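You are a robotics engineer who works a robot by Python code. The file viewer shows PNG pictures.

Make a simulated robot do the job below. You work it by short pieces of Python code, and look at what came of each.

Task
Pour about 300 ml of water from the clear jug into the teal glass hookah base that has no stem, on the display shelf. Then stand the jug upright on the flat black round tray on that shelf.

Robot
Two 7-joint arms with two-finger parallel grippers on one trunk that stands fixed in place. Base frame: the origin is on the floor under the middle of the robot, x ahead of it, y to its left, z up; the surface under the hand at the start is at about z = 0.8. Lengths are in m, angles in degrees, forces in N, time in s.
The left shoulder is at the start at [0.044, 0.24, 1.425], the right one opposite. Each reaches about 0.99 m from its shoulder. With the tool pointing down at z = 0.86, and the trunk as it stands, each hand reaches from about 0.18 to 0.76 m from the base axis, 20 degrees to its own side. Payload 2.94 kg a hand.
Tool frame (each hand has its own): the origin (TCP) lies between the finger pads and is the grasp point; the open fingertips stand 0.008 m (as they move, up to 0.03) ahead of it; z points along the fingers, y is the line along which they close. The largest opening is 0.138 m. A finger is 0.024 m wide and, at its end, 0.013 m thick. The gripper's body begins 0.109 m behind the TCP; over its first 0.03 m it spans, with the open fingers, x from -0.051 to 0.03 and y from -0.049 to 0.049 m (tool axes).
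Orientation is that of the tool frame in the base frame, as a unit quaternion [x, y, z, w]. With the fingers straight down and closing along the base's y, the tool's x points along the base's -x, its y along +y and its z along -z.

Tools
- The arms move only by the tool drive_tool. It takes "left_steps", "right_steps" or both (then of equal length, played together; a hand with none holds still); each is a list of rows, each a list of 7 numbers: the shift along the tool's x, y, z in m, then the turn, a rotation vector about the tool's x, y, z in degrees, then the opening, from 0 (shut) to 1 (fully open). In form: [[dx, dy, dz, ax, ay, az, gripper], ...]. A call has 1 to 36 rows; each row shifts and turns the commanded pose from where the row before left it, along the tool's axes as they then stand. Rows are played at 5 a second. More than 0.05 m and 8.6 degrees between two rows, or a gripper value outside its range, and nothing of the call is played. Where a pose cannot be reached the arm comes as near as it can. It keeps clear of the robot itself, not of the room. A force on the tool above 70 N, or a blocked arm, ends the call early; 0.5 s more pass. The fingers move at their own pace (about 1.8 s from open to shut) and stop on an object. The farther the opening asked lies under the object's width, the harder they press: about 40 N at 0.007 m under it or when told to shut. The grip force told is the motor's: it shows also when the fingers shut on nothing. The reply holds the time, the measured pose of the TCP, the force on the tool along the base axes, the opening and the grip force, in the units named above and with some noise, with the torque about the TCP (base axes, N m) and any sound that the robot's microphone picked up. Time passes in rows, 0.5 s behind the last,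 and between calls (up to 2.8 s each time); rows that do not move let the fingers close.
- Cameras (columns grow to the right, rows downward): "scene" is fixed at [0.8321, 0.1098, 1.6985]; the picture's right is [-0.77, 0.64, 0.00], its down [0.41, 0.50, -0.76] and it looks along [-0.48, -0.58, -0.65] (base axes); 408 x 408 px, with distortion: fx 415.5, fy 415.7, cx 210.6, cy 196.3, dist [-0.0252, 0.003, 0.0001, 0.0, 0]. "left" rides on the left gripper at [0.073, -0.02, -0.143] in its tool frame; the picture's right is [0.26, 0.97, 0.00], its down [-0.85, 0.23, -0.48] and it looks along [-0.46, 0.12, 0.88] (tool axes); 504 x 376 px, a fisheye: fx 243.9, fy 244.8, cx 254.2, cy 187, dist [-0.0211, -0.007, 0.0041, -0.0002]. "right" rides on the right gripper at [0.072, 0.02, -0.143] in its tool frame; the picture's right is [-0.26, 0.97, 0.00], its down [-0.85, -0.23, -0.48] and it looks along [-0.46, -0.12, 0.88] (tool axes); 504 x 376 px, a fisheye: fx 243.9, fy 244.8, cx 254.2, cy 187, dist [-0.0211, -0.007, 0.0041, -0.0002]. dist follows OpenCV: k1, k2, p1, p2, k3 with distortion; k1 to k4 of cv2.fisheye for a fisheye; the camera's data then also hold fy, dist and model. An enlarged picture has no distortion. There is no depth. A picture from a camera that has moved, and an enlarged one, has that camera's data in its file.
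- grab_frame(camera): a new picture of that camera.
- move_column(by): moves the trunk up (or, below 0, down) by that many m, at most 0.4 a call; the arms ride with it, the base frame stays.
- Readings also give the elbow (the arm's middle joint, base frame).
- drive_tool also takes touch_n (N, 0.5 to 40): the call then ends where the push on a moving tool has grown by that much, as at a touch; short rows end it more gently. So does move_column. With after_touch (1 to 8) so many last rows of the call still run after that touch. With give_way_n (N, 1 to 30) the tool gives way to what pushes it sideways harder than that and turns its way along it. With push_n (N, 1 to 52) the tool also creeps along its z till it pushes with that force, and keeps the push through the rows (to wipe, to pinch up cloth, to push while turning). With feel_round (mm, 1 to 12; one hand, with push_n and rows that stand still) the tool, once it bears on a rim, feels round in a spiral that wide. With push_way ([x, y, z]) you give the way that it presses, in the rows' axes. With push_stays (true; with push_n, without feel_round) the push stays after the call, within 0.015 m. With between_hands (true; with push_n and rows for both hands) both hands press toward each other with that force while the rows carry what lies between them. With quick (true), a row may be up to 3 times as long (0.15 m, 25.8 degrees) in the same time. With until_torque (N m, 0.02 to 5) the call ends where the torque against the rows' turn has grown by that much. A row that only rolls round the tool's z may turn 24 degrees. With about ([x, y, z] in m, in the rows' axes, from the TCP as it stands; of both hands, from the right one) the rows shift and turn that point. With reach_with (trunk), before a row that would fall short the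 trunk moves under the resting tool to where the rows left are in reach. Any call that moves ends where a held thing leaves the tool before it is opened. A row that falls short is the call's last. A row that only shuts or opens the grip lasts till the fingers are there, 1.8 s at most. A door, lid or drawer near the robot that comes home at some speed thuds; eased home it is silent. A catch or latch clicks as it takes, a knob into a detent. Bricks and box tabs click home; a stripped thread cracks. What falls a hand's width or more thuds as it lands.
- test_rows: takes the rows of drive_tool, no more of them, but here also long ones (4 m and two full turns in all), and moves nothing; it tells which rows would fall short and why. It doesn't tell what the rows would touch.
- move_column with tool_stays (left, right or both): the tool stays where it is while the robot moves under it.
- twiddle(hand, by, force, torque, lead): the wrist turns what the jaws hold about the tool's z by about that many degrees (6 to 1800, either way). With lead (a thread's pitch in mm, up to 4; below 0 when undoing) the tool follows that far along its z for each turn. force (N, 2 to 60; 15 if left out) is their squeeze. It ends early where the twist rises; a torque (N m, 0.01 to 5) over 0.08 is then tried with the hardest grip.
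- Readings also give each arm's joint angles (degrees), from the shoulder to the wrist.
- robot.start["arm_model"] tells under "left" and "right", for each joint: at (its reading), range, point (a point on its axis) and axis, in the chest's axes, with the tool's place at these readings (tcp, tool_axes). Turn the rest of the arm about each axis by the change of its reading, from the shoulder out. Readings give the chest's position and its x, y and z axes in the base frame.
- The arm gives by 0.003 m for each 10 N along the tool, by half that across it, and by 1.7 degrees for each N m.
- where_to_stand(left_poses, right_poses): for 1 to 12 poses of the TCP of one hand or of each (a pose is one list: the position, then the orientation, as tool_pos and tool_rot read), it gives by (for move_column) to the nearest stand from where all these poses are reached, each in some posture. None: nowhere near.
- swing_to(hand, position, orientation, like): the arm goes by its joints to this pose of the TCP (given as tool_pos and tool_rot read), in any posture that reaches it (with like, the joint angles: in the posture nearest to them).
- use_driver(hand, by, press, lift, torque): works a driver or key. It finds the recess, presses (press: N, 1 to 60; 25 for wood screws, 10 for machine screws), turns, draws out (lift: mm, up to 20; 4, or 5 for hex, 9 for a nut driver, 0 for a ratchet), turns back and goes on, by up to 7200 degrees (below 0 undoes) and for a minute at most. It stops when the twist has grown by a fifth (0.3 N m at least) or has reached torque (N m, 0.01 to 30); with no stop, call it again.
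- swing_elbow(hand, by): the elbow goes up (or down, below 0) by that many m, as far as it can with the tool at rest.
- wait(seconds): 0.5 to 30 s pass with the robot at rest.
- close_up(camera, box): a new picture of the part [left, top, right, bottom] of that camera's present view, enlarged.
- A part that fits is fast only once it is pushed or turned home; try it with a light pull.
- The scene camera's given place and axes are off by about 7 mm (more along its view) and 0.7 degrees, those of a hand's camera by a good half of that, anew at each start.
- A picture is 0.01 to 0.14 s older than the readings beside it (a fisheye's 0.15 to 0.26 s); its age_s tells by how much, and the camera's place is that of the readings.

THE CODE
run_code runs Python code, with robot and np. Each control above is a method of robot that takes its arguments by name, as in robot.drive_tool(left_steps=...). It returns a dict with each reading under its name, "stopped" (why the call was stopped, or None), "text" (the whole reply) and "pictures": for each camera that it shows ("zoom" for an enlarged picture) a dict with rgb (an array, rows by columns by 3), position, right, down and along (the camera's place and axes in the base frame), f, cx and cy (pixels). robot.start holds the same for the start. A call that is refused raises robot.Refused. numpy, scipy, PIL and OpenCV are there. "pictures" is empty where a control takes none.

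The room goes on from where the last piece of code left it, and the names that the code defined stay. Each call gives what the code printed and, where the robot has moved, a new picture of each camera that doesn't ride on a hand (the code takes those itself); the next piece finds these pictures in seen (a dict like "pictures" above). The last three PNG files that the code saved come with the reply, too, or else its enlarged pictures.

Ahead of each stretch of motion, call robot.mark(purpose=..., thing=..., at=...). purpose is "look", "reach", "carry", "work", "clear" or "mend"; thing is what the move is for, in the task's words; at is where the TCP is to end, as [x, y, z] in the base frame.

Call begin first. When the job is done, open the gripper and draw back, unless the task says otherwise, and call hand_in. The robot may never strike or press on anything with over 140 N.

Request:
begin()

```text
The code runs in /workdir/runs/start0.
time: 0.0
left_tool_pos: [0.4272, -0.0679, 1.3733]
left_tool_rot: [0.0, 1.0, 0.0, 0.0]
left_ft_force: [-0.3, -0.8, 0.6]
left_ft_torque: [0.02, 0.01, -0.04]
left_finger_gap: 0.138
left_grip_force: 0.1
left_joint angles: [108.3, 32.5, -69.2, 85.0, -69.4, 99.1, -101.8]
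left_elbow: [0.3919, 0.2692, 1.5649]
right_tool_pos: [0.1846, -0.6617, 1.3198]
right_tool_rot: [0.0, 1.0, 0.0, 0.0]
right_ft_force: [-0.1, 0.3, -0.4]
right_ft_torque: [0.02, 0.0, 0.01]
right_finger_gap: 0.1381
right_grip_force: 0.1
right_joint angles: [103.8, 36.1, 87.7, 120.6, 67.2, 93.2, 41.6]
right_elbow: [0.3752, -0.3615, 1.5458]
trunk travel left (down, up): [-0.568, 0.166]
chest position: [0.0023, -0.0005, 1.3975]
chest axes: [[1.0, 0.0, -0.0075], [0.0, 1.0, 0.0003], [0.0075, -0.0003, 1.0]]
at 0 s; pictures: scene
```

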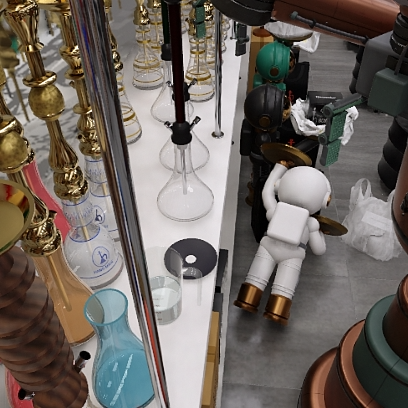

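```python
from PIL import Image
import cv2
print(robot.start.keys())
print(robot.start['arm_model'])
def save(p,name,s=1):
    im=Image.fromarray(p['rgb'])
    if s!=1: im=im.resize((int(im.width*s),int(im.height*s)),Image.LANCZOS)
    im.save(name)
def info(p): return {k:v for k,v in p.items() if k!='rgb'}
P={}
for c in ['scene','left','right']:
    r=robot.grab_frame(camera=c)
    P[c]=r['pictures'][c]
    print(c,info(P[c]))
    save(P[c],c+'.png',2.2)
```

```text
dict_keys(['stopped', 'text', 'time', 'left_tool_pos', 'left_tool_rot', 'left_ft_force', 'left_ft_torque', 'left_finger_gap', 'left_grip_force', 'left_joint angles', 'left_elbow', 'right_tool_pos', 'right_tool_rot', 'right_ft_force', 'right_ft_torque', 'right_finger_gap', 'right_grip_force', 'right_joint angles', 'right_elbow', 'trunk travel left (down, up)', 'chest position', 'chest axes', 'pictures', 'arm_model'])
{'left': {'at': [108.27, 32.53, -69.19, 85.03, -69.36, 99.15, -101.84], 'range': [[-66.0, 170.0], [-23.0, 147.0], [-147.0, 147.0], [2.0, 144.0], [-164.0, 164.0], [-115.0, 115.0], [-172.0, 172.0]], 'point': [[0.0196, 0.1754, 0.0001], [0.0404, 0.2409, 0.0275], [0.1432, 0.2592, 0.0687], [0.3871, 0.2709, 0.1691], [0.438, 0.172, 0.1982], [0.4215, -0.0685, 0.2357], [0.4219, -0.0686, 0.1807]], 'axis': [[0.0001, -0.9554, -0.2952], [-0.3137, -0.2803, 0.9072], [-0.9157, -0.1635, -0.3672], [0.3826, -0.0739, -0.921], [-0.2023, 0.9659, -0.1616], [0.9785, 0.2061, 0.0071], [-0.0075, 0.0011, 1.0]], 'slides': [False, False, False, False, False, False, False], 'tcp': [0.4234, -0.0688, -0.0213], 'tool_axes': [[-1.0, -0.0009, -0.0075], [-0.0009, 1.0, -0.0011], [0.0075, -0.0011, -1.0]]}, 'right': {'at': [103.8, 36.14, 87.69, 120.65, 67.19, 93.17, 41.55], 'range': [[-66.0, 170.0], [-23.0, 147.0], [-147.0, 147.0], [2.0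, 144.0], [-164.0, 164.0], [-115.0, 115.0], [-172.0, 172.0]], 'point': [[0.0196, -0.1745, 0.0002], [0.0408, -0.2404, 0.0261], [0.144, -0.2678, 0.0611], [0.3744, -0.3606, 0.1505], [0.3115, -0.4552, 0.1685], [0.1793, -0.6599, 0.1806], [0.1797, -0.6599, 0.1256]], 'axis': [[-0.0001, -0.9552, 0.2958], [0.2388, -0.2873, -0.9276], [0.9184, -0.2435, 0.3118], [0.2259, -0.3243, -0.9186], [-0.7476, -0.6623, 0.05], [0.6633, -0.7483, 0.0052], [0.0074, -0.0004, -1.0]], 'slides': [False, False, False, False, False, False, False], 'tcp': [0.1812, -0.66, -0.0764], 'tool_axes': [[-1.0, 0.0, -0.0074], [0.0, 1.0, -0.0004], [0.0074, -0.0004, -1.0]]}}
scene {'position': array([0.8321, 0.1098, 1.6985]), 'right': array([-0.7723,  0.6352,  0.    ]), 'down': array([ 0.4148,  0.5044, -0.7573]), 'along': array([-0.4811, -0.5849, -0.653 ]), 'f': 415.5, 'cx': 210.6, 'cy': 196.3, 'fy': 415.7, 'dist': array([-0.0252,  0.003 ,  0.0001,  0.    ,  0.    ]), 'model': 'radial', 'age_s': 0.064}
left {'position': array([ 0.3531, -0.0889,  1.5162]), 'right': array([-2.627e-01,  9.649e-01,  6.000e-04]), 'down': array([0.8488, 0.2307, 0.4758]), 'along': array([ 0.4589,  0.1254, -0.8796]), 'f': 243.9, 'cx': 254.2, 'cy': 187.0, 'fy': 244.8, 'dist': array([-0.0211, -0.007 ,  0.0041, -0.0002]), 'model': 'fisheye', 'age_s': 0.192}
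right {'position': array([ 0.1131, -0.6408,  1.4621]), 'right': array([ 2.617e-01,  9.652e-01, -7.000e-04]), 'down': array([ 0.849 , -0.2299,  0.4757]), 'along': array([ 0.4591, -0.1252, -0.8796]), 'f': 243.9, 'cx': 254.2, 'cy': 187.0, 'fy': 244.8, 'dist': array([-0.0211, -0.007 ,  0.0041, -0.0002]), 'model': 'fisheye', 'age_s': 0.178}
at 0 s; pictures: scene.png, left.png, right.png
```

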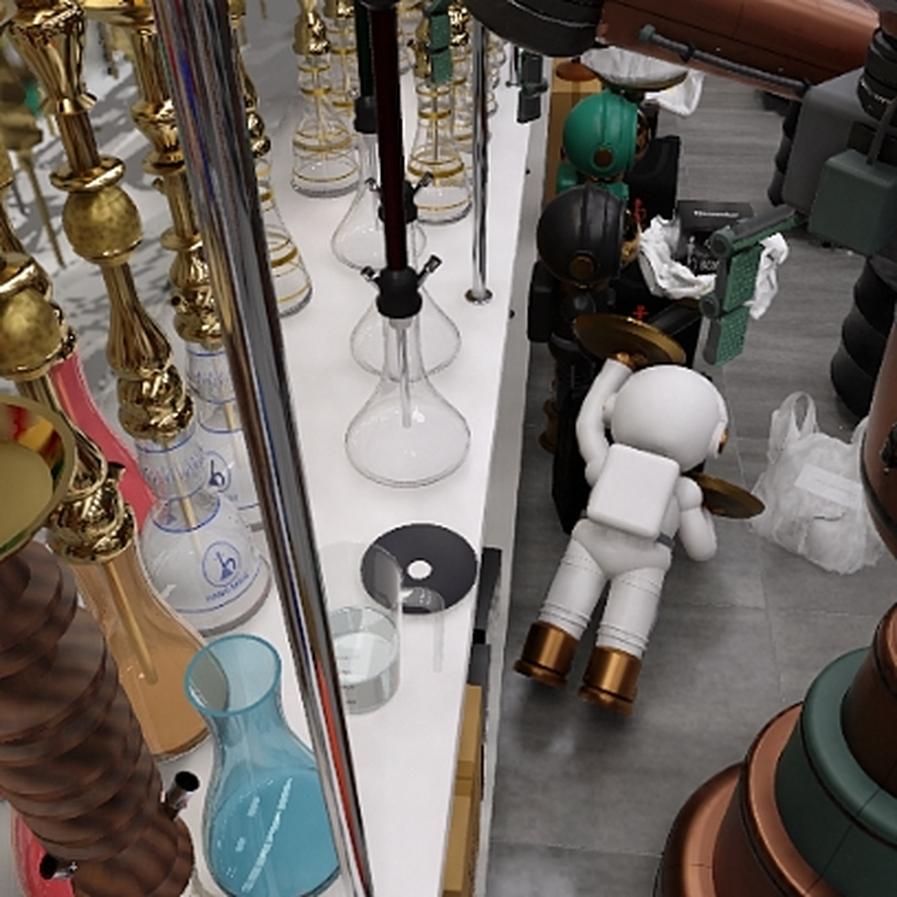

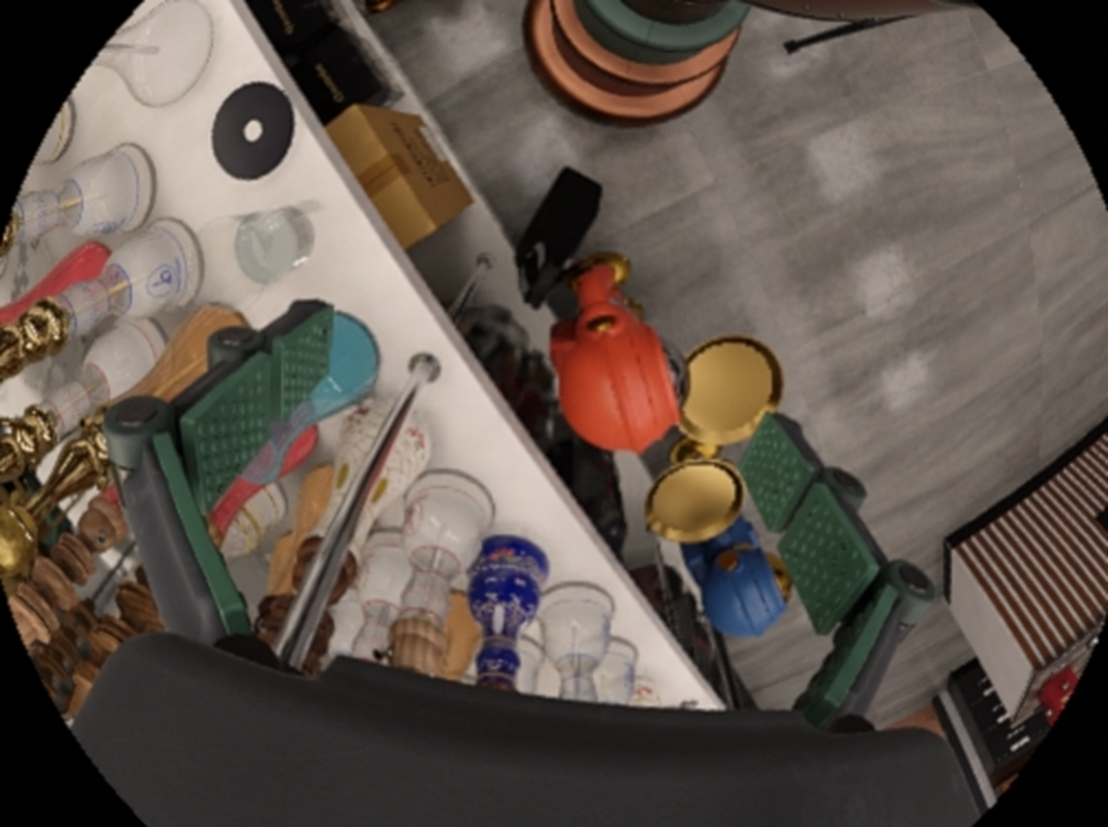

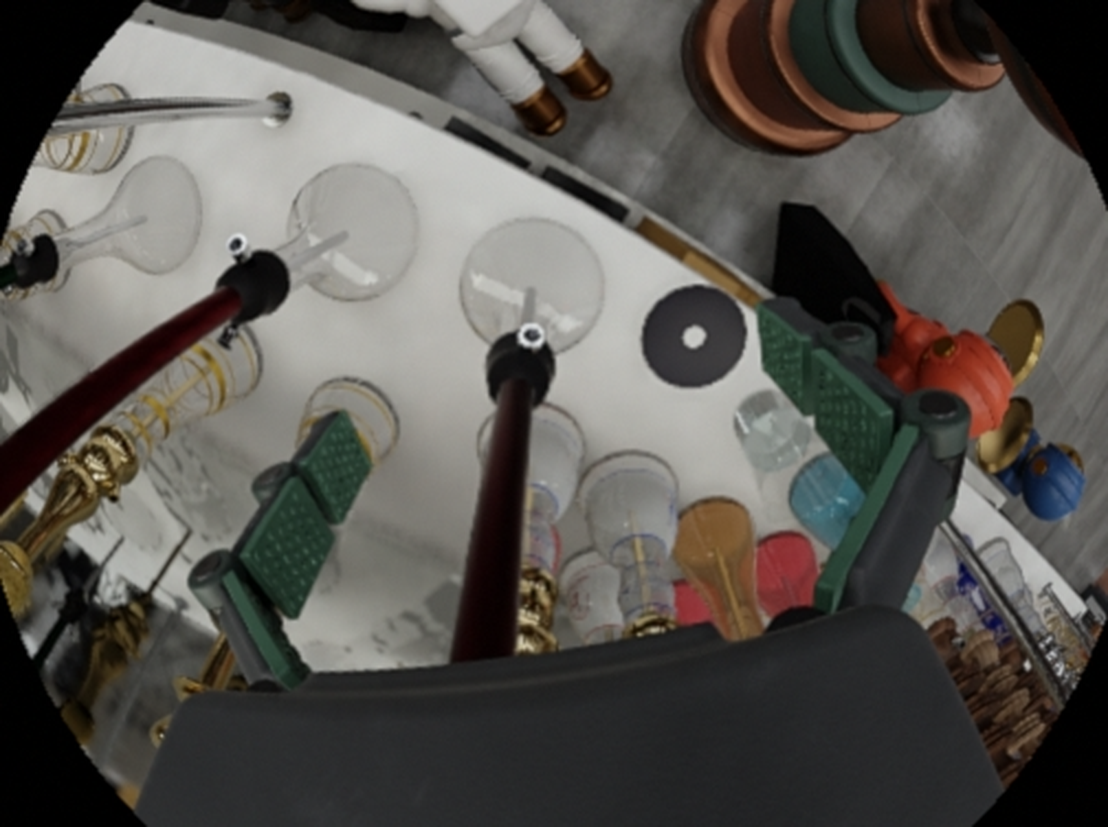

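```python
Z={}
def zoom(cam,box,name):
    r=robot.close_up(camera=cam,box=box)
    p=r['pictures']['zoom']; Z[name]=p
    save(p,name+'.png',min(2.2,1000/p['rgb'].shape[1]))
    print(name,p['rgb'].shape,info(p))
    return p
zoom('scene',[130,225,230,335],'s_jug')
zoom('scene',[60,278,190,408],'s_teal')
zoom('left',[75,70,165,150],'l_jug')
```

```text
s_jug (408, 408, 3) {'position': array([0.8321, 0.1098, 1.6985]), 'right': array([-0.7723,  0.6352,  0.    ]), 'down': array([ 0.4148,  0.5044, -0.7573]), 'along': array([-0.4811, -0.5849, -0.653 ]), 'f': 1534.3, 'cx': 317.3, 'cy': -106.1, 'age_s': 0.064}
s_teal (408, 408, 3) {'position': array([0.8321, 0.1098, 1.6985]), 'right': array([-0.7723,  0.6352,  0.    ]), 'down': array([ 0.4148,  0.5044, -0.7573]), 'along': array([-0.4811, -0.5849, -0.653 ]), 'f': 1285.4, 'cx': 470.9, 'cy': -252.9, 'age_s': 0.064}
l_jug (504, 504, 3) {'position': array([ 0.3531, -0.0889,  1.5162]), 'right': array([-2.627e-01,  9.649e-01,  6.000e-04]), 'down': array([0.8488, 0.2307, 0.4758]), 'along': array([ 0.4589,  0.1254, -0.8796]), 'f': 769.6, 'cx': 802.4, 'cy': 574.5, 'age_s': 0.192}
at 0 s; pictures: s_jug.png, s_teal.png, l_jug.png
```

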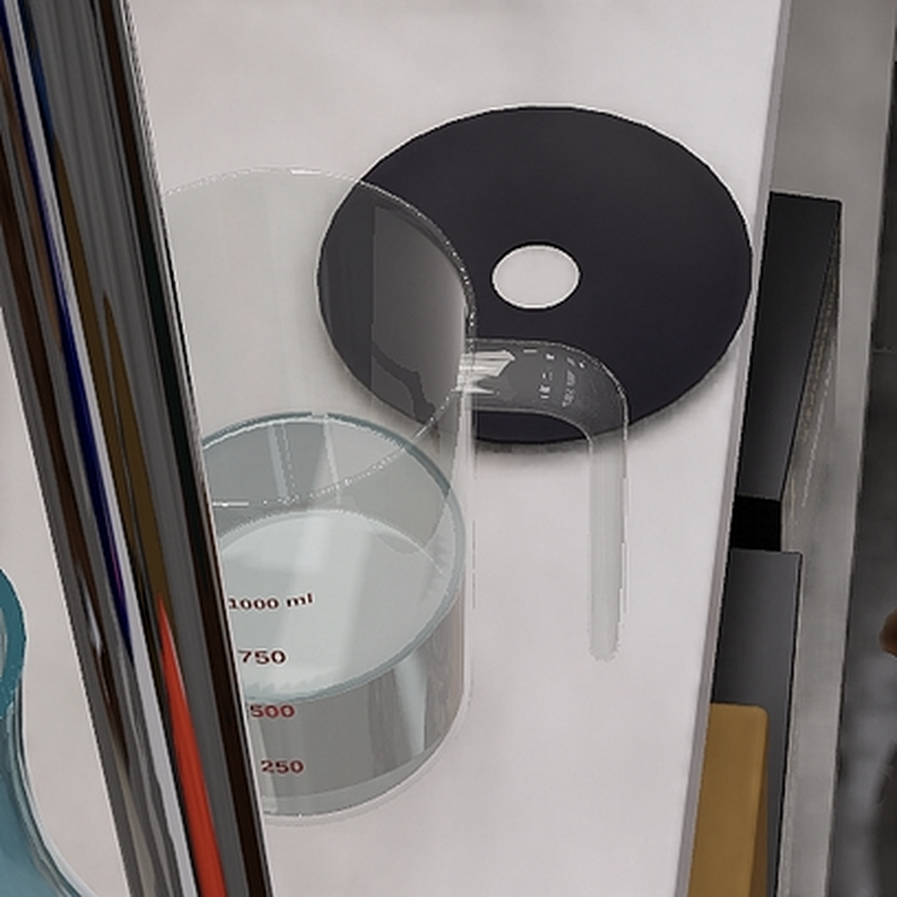

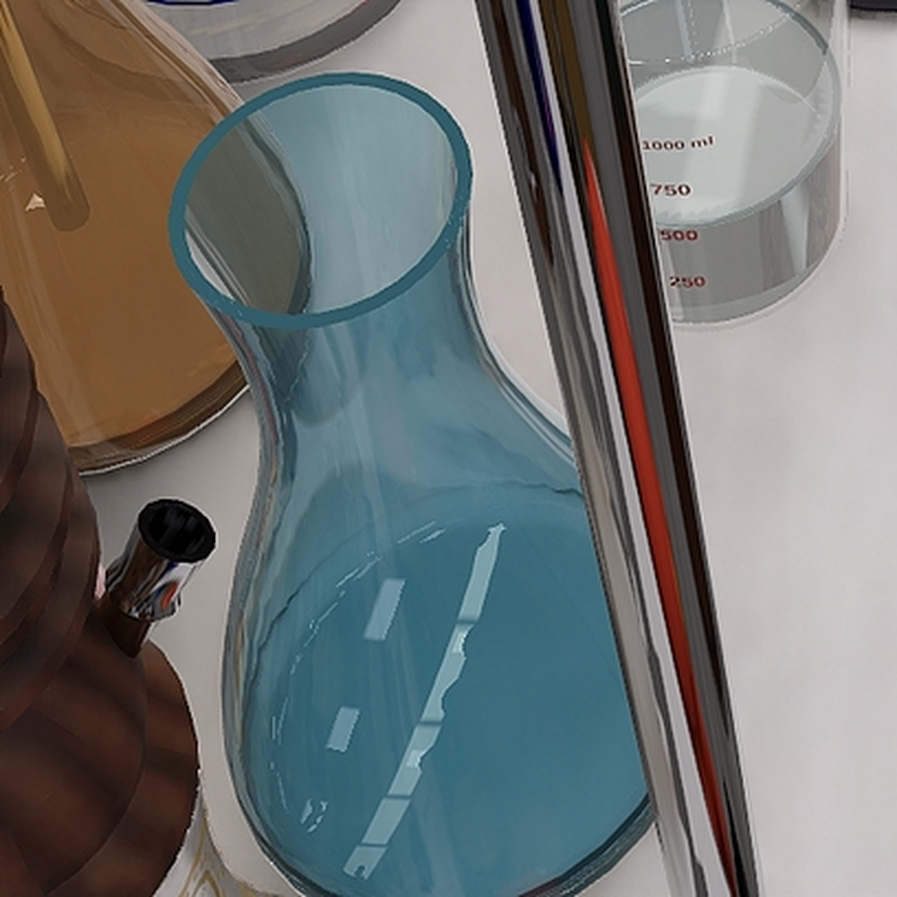

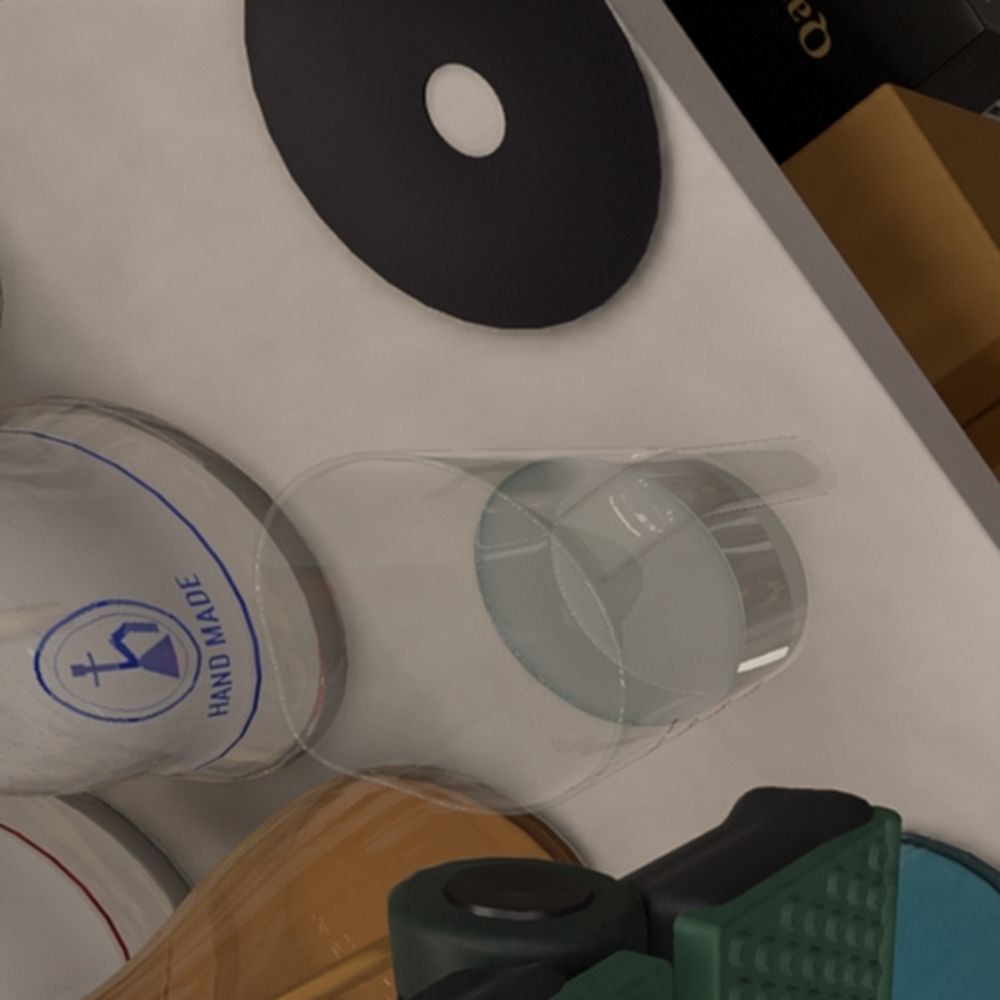

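```python
zoom('right',[315,165,405,255],'r_jug')
zoom('left',[90,125,210,245],'l_teal')
zoom('right',[275,115,355,195],'r_tray')
```

```text
r_jug (504, 504, 3) {'position': array([ 0.1131, -0.6408,  1.4621]), 'right': array([ 2.617e-01,  9.652e-01, -7.000e-04]), 'down': array([ 0.849 , -0.2299,  0.4757]), 'along': array([ 0.4591, -0.1252, -0.8796]), 'f': 1028.2, 'cx': -262.9, 'cy': 133.7, 'age_s': 0.178}
l_teal (504, 504, 3) {'position': array([ 0.3531, -0.0889,  1.5162]), 'right': array([-2.627e-01,  9.649e-01,  6.000e-04]), 'down': array([0.8488, 0.2307, 0.4758]), 'along': array([ 0.4589,  0.1254, -0.8796]), 'f': 773.6, 'cx': 645.6, 'cy': 260.1, 'age_s': 0.192}
r_tray (504, 504, 3) {'position': array([ 0.1131, -0.6408,  1.4621]), 'right': array([ 2.617e-01,  9.652e-01, -7.000e-04]), 'down': array([ 0.849 , -0.2299,  0.4757]), 'along': array([ 0.4591, -0.1252, -0.8796]), 'f': 1358.8, 'cx': -116.2, 'cy': 448.5, 'age_s': 0.178}
at 0 s; pictures: r_jug.png, l_teal.png, r_tray.png
```

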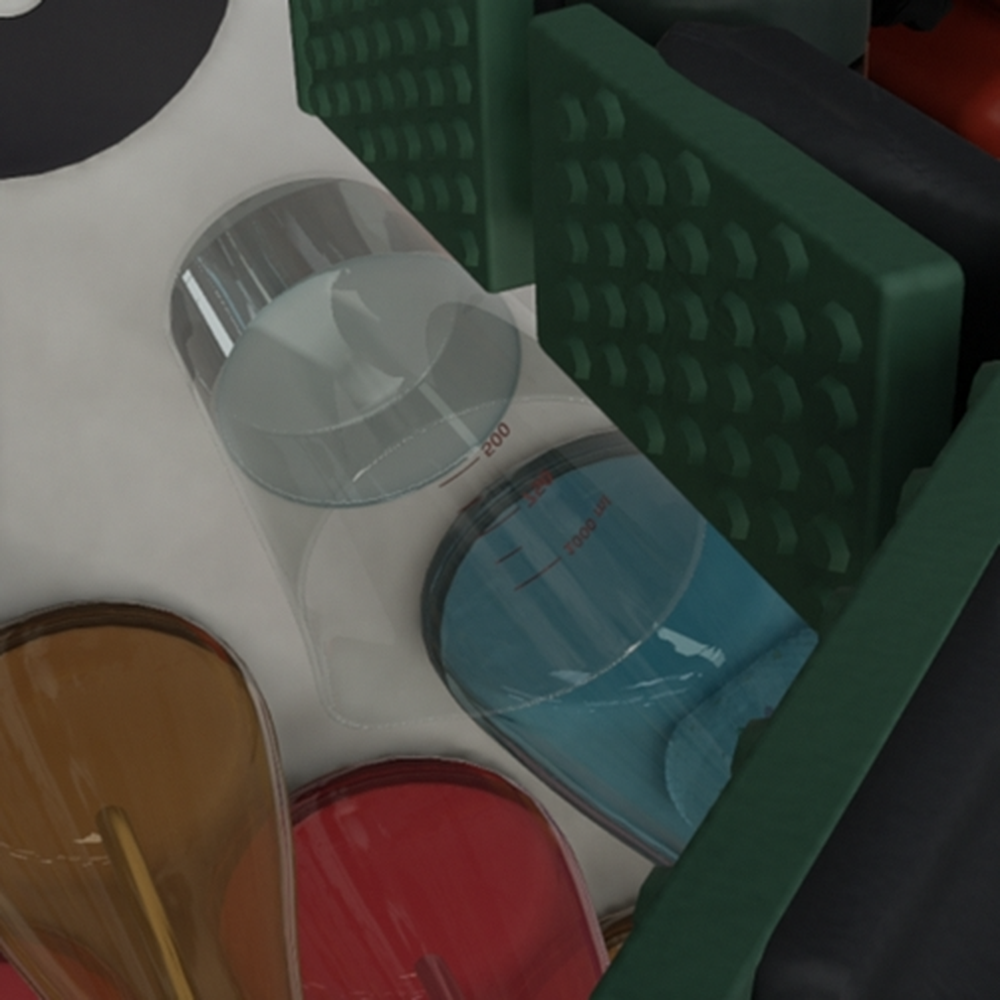

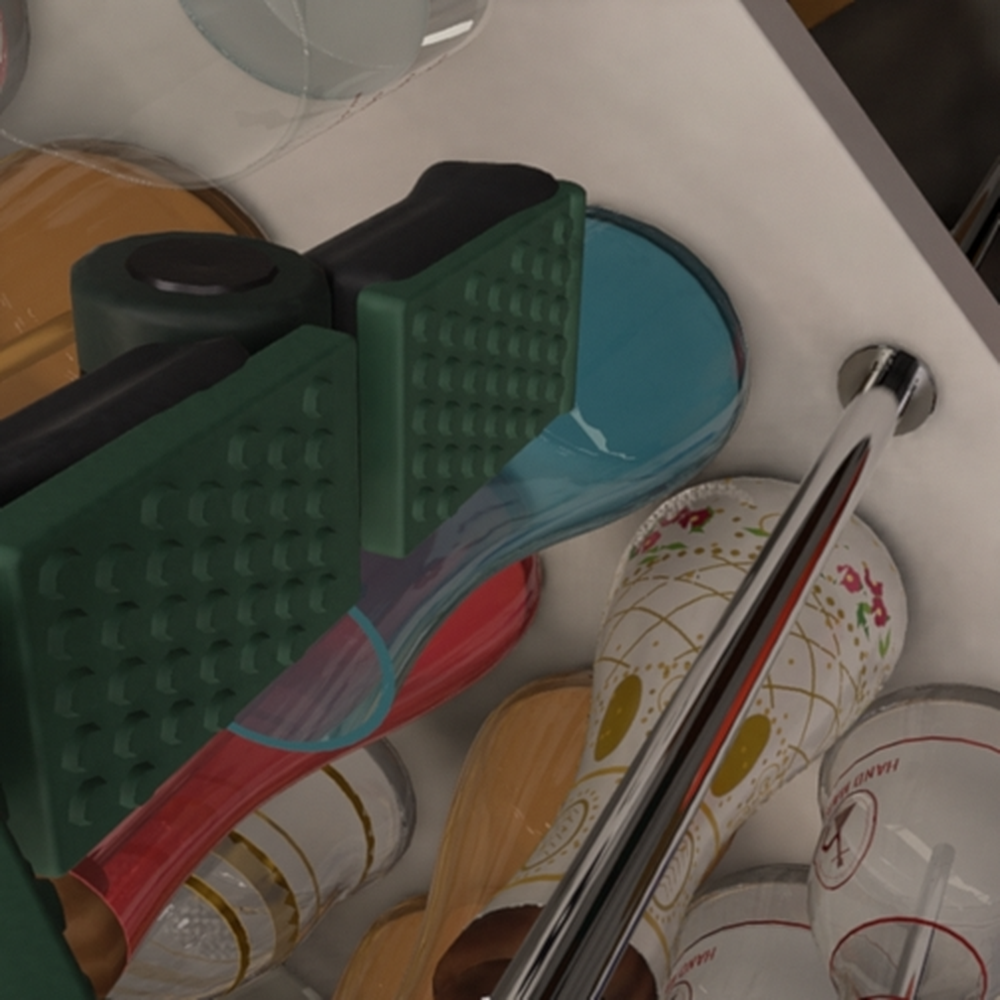

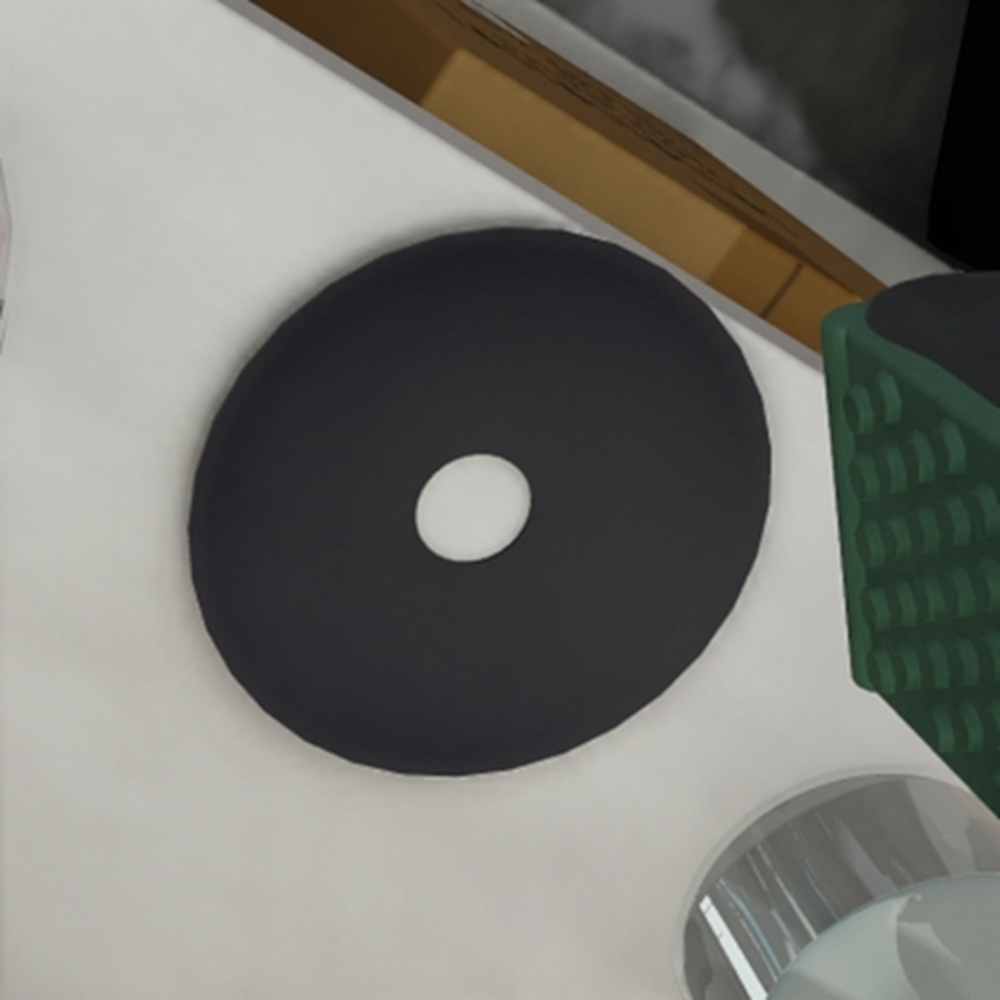

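```python
from scipy.spatial.transform import Rotation as Rot, Slerp
from scipy.optimize import least_squares
np.set_printoptions(precision=4,suppress=True,linewidth=160)
def camR(p):
    R=np.array([p['right'],p['down'],p['along']]).T
    u,s,vt=np.linalg.svd(R); return u@vt
def sc(p): return min(2.2,1000/p['rgb'].shape[1]) if 'model' not in p else 2.2
def Kof(p): return np.array([[p['f'],0,p['cx']],[0,p.get('fy',p['f']),p['cy']],[0,0,1.]])
def ray(p,uv,s=None):
    s=sc(p) if s is None else s
    uv=(np.array(uv,float).reshape(-1,2)+0.5)/s-0.5
    K=Kof(p)
    if p.get('model')=='fisheye': xy=cv2.fisheye.undistortPoints(uv.reshape(-1,1,2),K,np.array(p['dist'])).reshape(-1,2)
    elif p.get('model')=='radial': xy=cv2.undistortPoints(uv.reshape(-1,1,2),K,np.array(p['dist'])).reshape(-1,2)
    else: xy=(uv-K[:2,2])/[K[0,0],K[1,1]]
    d=np.c_[xy,np.ones(len(xy))]@camR(p).T
    return d/np.linalg.norm(d,axis=1)[:,None]
def proj(p,X,s=None):
    s=sc(p) if s is None else s
    X=(np.array(X,float).reshape(-1,3)-p['position'])@camR(p)
    K=Kof(p)
    if p.get('model')=='fisheye':
        r=np.hypot(X[:,0],X[:,1]); th=np.arctan2(r,X[:,2]); k=p['dist']
        td=th*(1+k[0]*th**2+k[1]*th**4+k[2]*th**6+k[3]*th**8)
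        uv=X[:,:2]/(r[:,None]+1e-12)*td[:,None]*[K[0,0],K[1,1]]+K[:2,2]
    elif p.get('model')=='radial': uv=cv2.projectPoints(X,np.zeros(3),np.zeros(3),K,np.array(p['dist']))[0].reshape(-1,2)
    else: uv=X[:,:2]/X[:,2:]*[K[0,0],K[1,1]]+K[:2,2]
    return (uv+0.5)*s-0.5
def onz(p,uv,z,s=None):
    d=ray(p,uv,s); t=(z-p['position'][2])/d[:,2]
    return p['position']+d*t[:,None]
def tri(obs):
    A=np.zeros((3,3));b=np.zeros(3)
    for p,uv in obs:
        d=ray(p,uv)[0]; M=np.eye(3)-np.outer(d,d); A+=M; b+=M@p['position']
    X=np.linalg.solve(A,b)
    return X,[round(float(np.linalg.norm(np.cross(X-p['position'],ray(p,uv)[0]))),4) for p,uv in obs]
print('tray hole',tri([(Z['s_jug'],(536,276)),(Z['l_jug'],(466,110)),(Z['r_tray'],(473,508))]))
print('tray hole LR',tri([(Z['l_jug'],(466,110)),(Z['r_tray'],(473,508))]))
print('water centre',tri([(Z['s_jug'],(298,557)),(Z['l_jug'],(610,590)),(Z['r_jug'],(366,379))]))
print('water centre LR',tri([(Z['l_jug'],(610,590)),(Z['r_jug'],(366,379))]))
print('handle tip',tri([(Z['s_jug'],(604,655)),(Z['l_jug'],(825,470))]))
```

```text
tray hole (array([ 0.3944, -0.5256,  0.8051]), [0.0095, 0.0063, 0.0048])
tray hole LR (array([ 0.3992, -0.5302,  0.8003]), [0.0018, 0.0018])
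water centre (array([ 0.5449, -0.4406,  0.8683]), [0.0092, 0.0072, 0.0039])
water centre LR (array([ 0.5494, -0.4447,  0.8662]), [0.003, 0.003])
handle tip (array([ 0.4845, -0.3634,  0.8527]), [0.006, 0.006])
at 0 s; pictures: none, as the robot has not moved
```

```python
def ortho(p,z,x0=0.0,x1=1.1,y0=-1.0,y1=0.1,n=1000):
    # picture: up = +x, left = +y
    xs=np.linspace(x1,x0,n); ys=np.linspace(y1,y0,n)
    X,Y=np.meshgrid(xs,ys,indexing='ij')
    uv=proj(p,np.c_[X.ravel(),Y.ravel(),np.full(n*n,z)],1).astype(np.float32)
    im=cv2.remap(p['rgb'],uv[:,0].reshape(n,n),uv[:,1].reshape(n,n),cv2.INTER_CUBIC).copy()
    for x in np.arange(np.ceil(x0*10)/10,x1,0.1):
        r=int((x1-x)/(x1-x0)*(n-1)); cv2.line(im,(0,r),(n,r),(0,255,0),1); cv2.putText(im,'x%.1f'%x,(0,r-2),0,0.5,(255,0,0),1)
    for y in np.arange(np.ceil(y0*10)/10,y1,0.1):
        c=int((y1-y)/(y1-y0)*(n-1)); cv2.line(im,(c,0),(c,n),(0,255,0),1); cv2.putText(im,'y%.1f'%y,(c+2,12),0,0.5,(255,0,0),1)
    return im
zl=zoom('left',[30,20,260,290],'l_wide'); zr=zoom('right',[190,80,440,310],'r_wide')
Image.fromarray(ortho(zl,0.8)).save('o_l.png')
Image.fromarray(ortho(zr,0.8)).save('o_r.png')
Image.fromarray(ortho(P['scene'],0.8)).save('o_s.png')
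```

```text
l_wide (504, 504, 3) {'position': array([ 0.3531, -0.0889,  1.5162]), 'right': array([-0.2627,  0.9649,  0.0006]), 'down': array([0.8488, 0.2307, 0.4758]), 'along': array([ 0.4589,  0.1254, -0.8796]), 'f': 176.9, 'cx': 379.0, 'cy': 379.0, 'age_s': 0.192}
r_wide (504, 504, 3) {'position': array([ 0.1131, -0.6408,  1.4621]), 'right': array([ 0.2617,  0.9652, -0.0007]), 'down': array([ 0.849 , -0.2299,  0.4757]), 'along': array([ 0.4591, -0.1252, -0.8796]), 'f': 354.2, 'cx': 105.6, 'cy': 230.5, 'age_s': 0.178}
at 0 s; pictures: o_l.png, o_r.png, o_s.png
```

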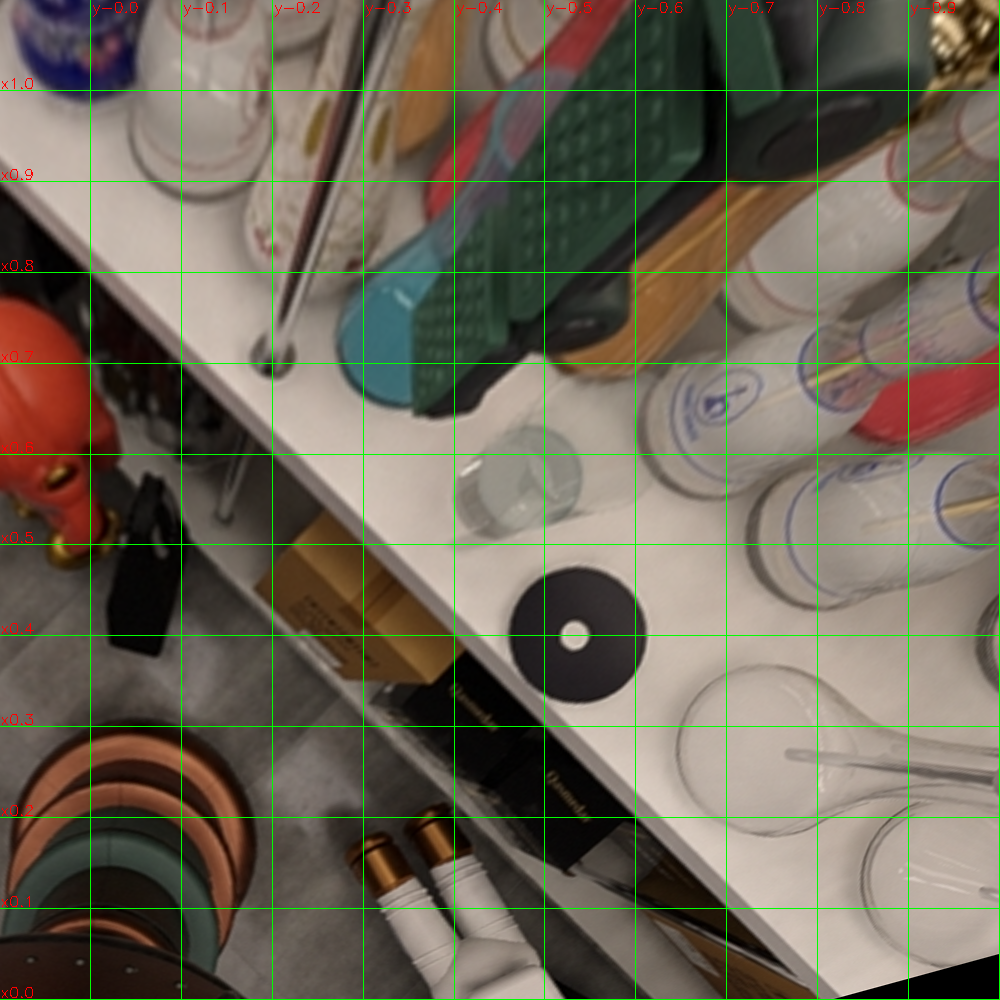

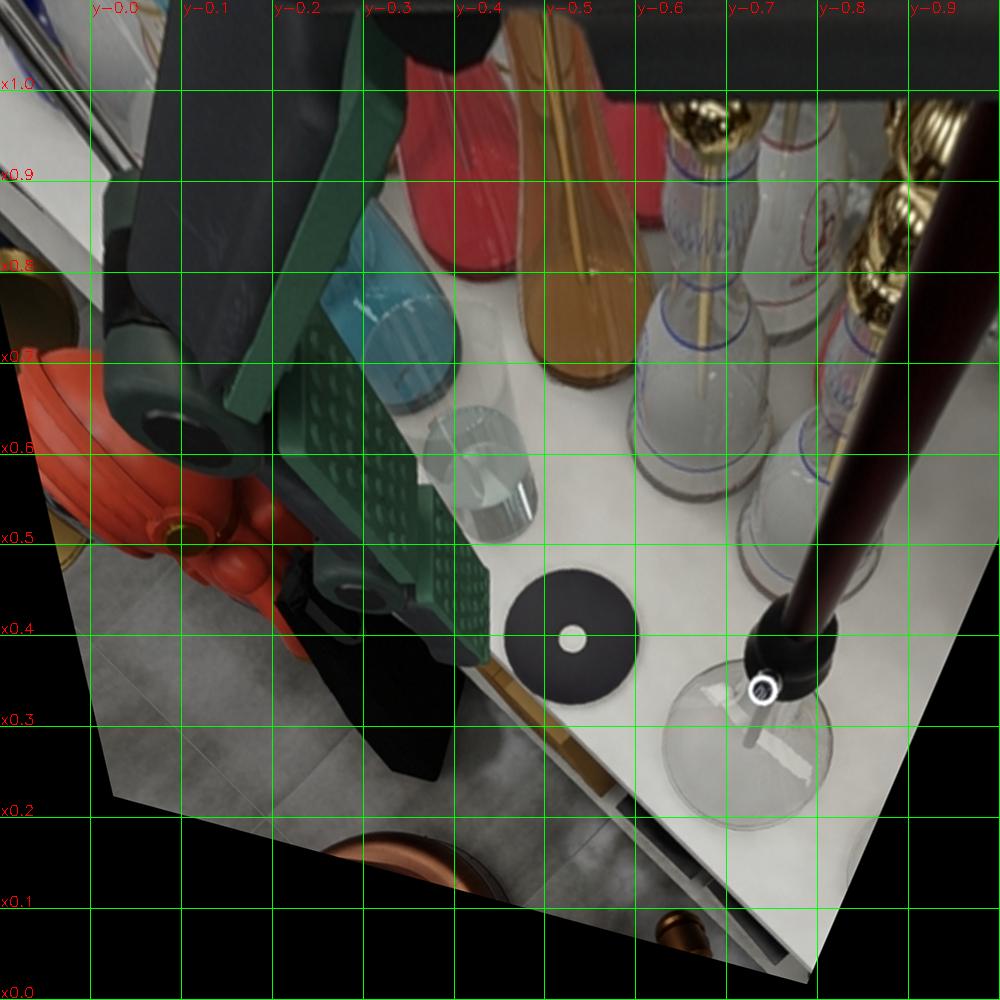

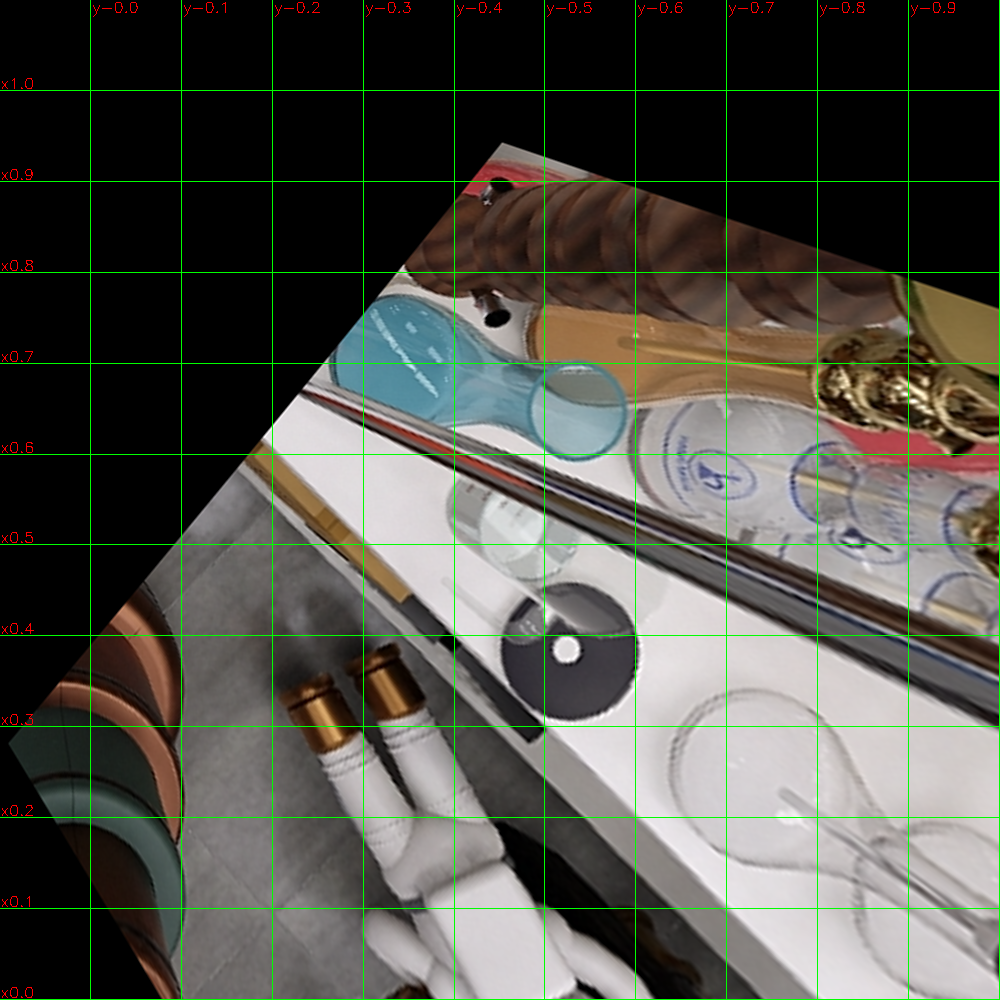

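```python
def zavg(cam,box,name,n=4,clahe=True,grid=True):
    ims=[]
    for i in range(n):
        r=robot.close_up(camera=cam,box=box); p=r['pictures']['zoom']; ims.append(p['rgb'].astype(float))
    p=dict(p); p['rgb']=np.mean(ims,0).round().astype(np.uint8); Z[name]=p
    show(p,name,clahe=clahe,grid=grid)
    return p
def show(p,name,curves=(),pts=(),clahe=False,grid=False):
    s=sc(p); im=p['rgb']
    im=cv2.resize(im,None,fx=s,fy=s,interpolation=cv2.INTER_CUBIC)
    if clahe:
        lab=cv2.cvtColor(im,cv2.COLOR_RGB2LAB); lab[...,0]=cv2.createCLAHE(4.0,(6,6)).apply(lab[...,0]); im=cv2.cvtColor(lab,cv2.COLOR_LAB2RGB)
    im=im.copy()
    if grid:
        for a in range(0,im.shape[1],100):
            for b in range(0,im.shape[0],100): cv2.drawMarker(im,(a,b),(255,255,0),cv2.MARKER_CROSS,7,1)
    cols=[(255,0,0),(0,200,0),(0,0,255),(255,0,255),(255,140,0),(0,220,220)]
    for i,c in enumerate(curves):
        for u,v in proj(p,c):
            if abs(u)<5000 and abs(v)<5000: cv2.circle(im,(int(round(u)),int(round(v))),1,cols[i%6],-1)
    for u,v in pts: cv2.circle(im,(int(round(u)),int(round(v))),3,(255,255,0),1)
    Image.fromarray(im).save(name+'.png')
zavg('scene',[140,240,210,325],'sj')
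zavg('left',[80,78,150,142],'lj')
zavg('right',[325,172,393,245],'rj')
```

```text
at 0 s; pictures: sj.png, lj.png, rj.png
```

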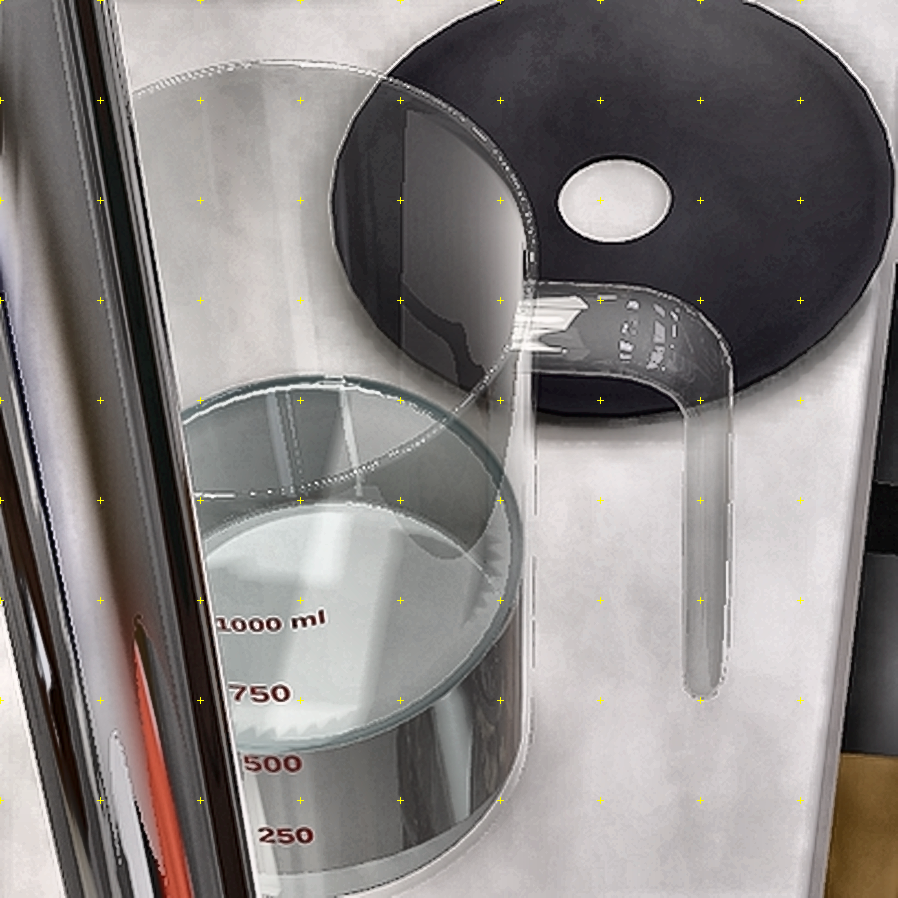

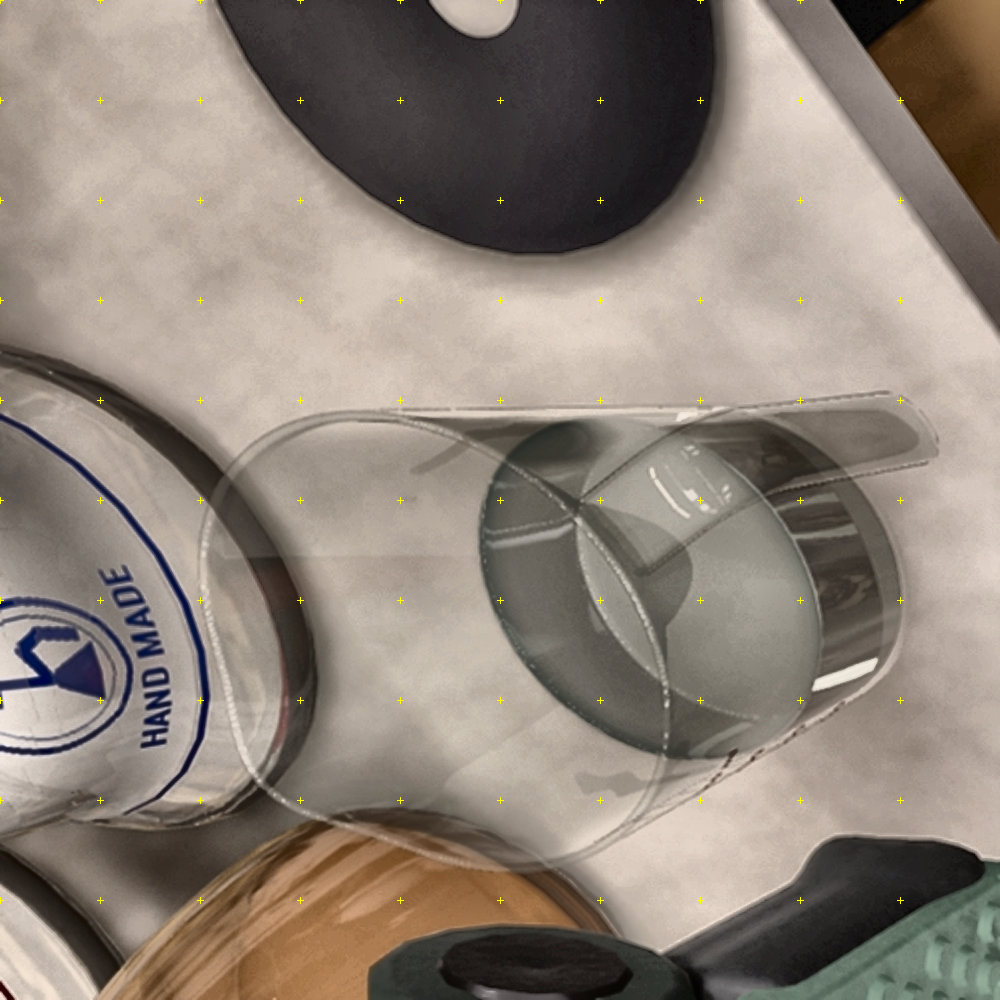

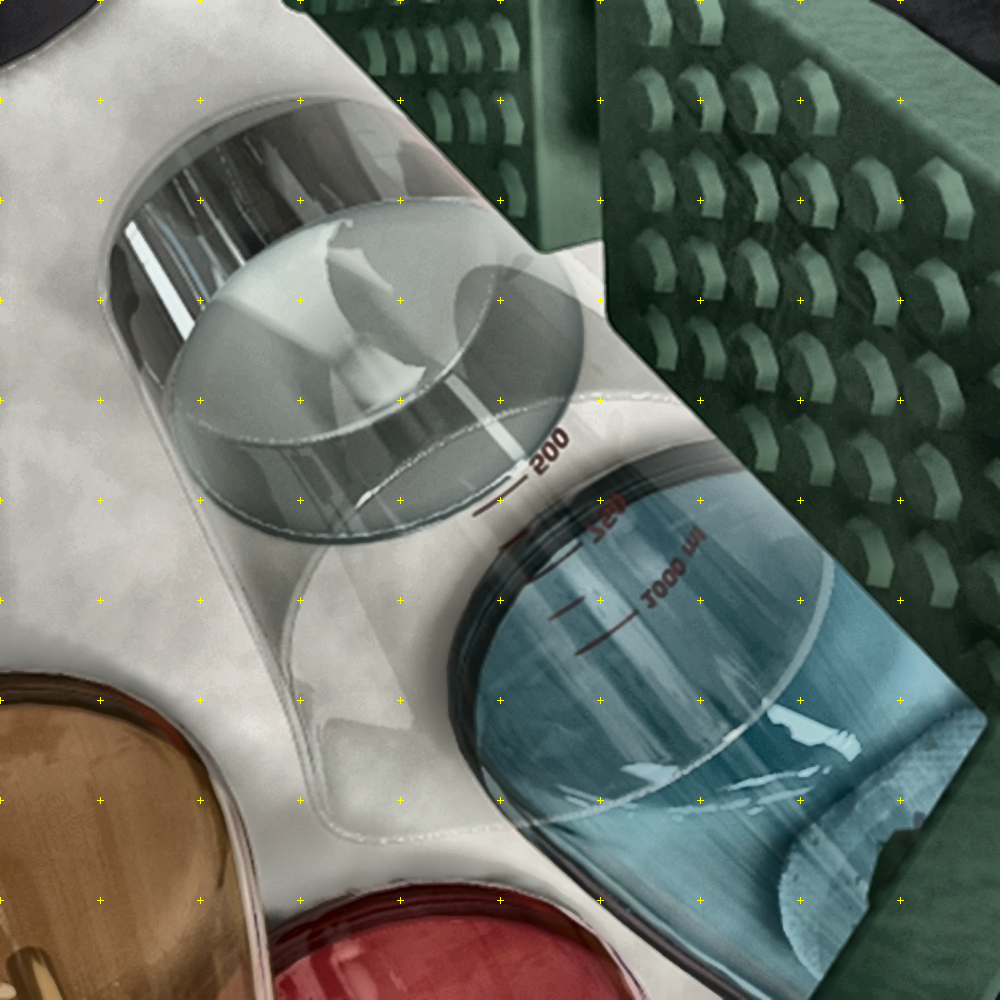

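```python
zavg('scene',[150,0,300,150],'s_far',n=2,clahe=False)
zavg('right',[90,10,290,210],'r_far',n=2,clahe=False)
zavg('scene',[225,70,385,330],'s_hand',n=2,clahe=False)
```

```text
at 0 s; pictures: s_far.png, r_far.png, s_hand.png
```

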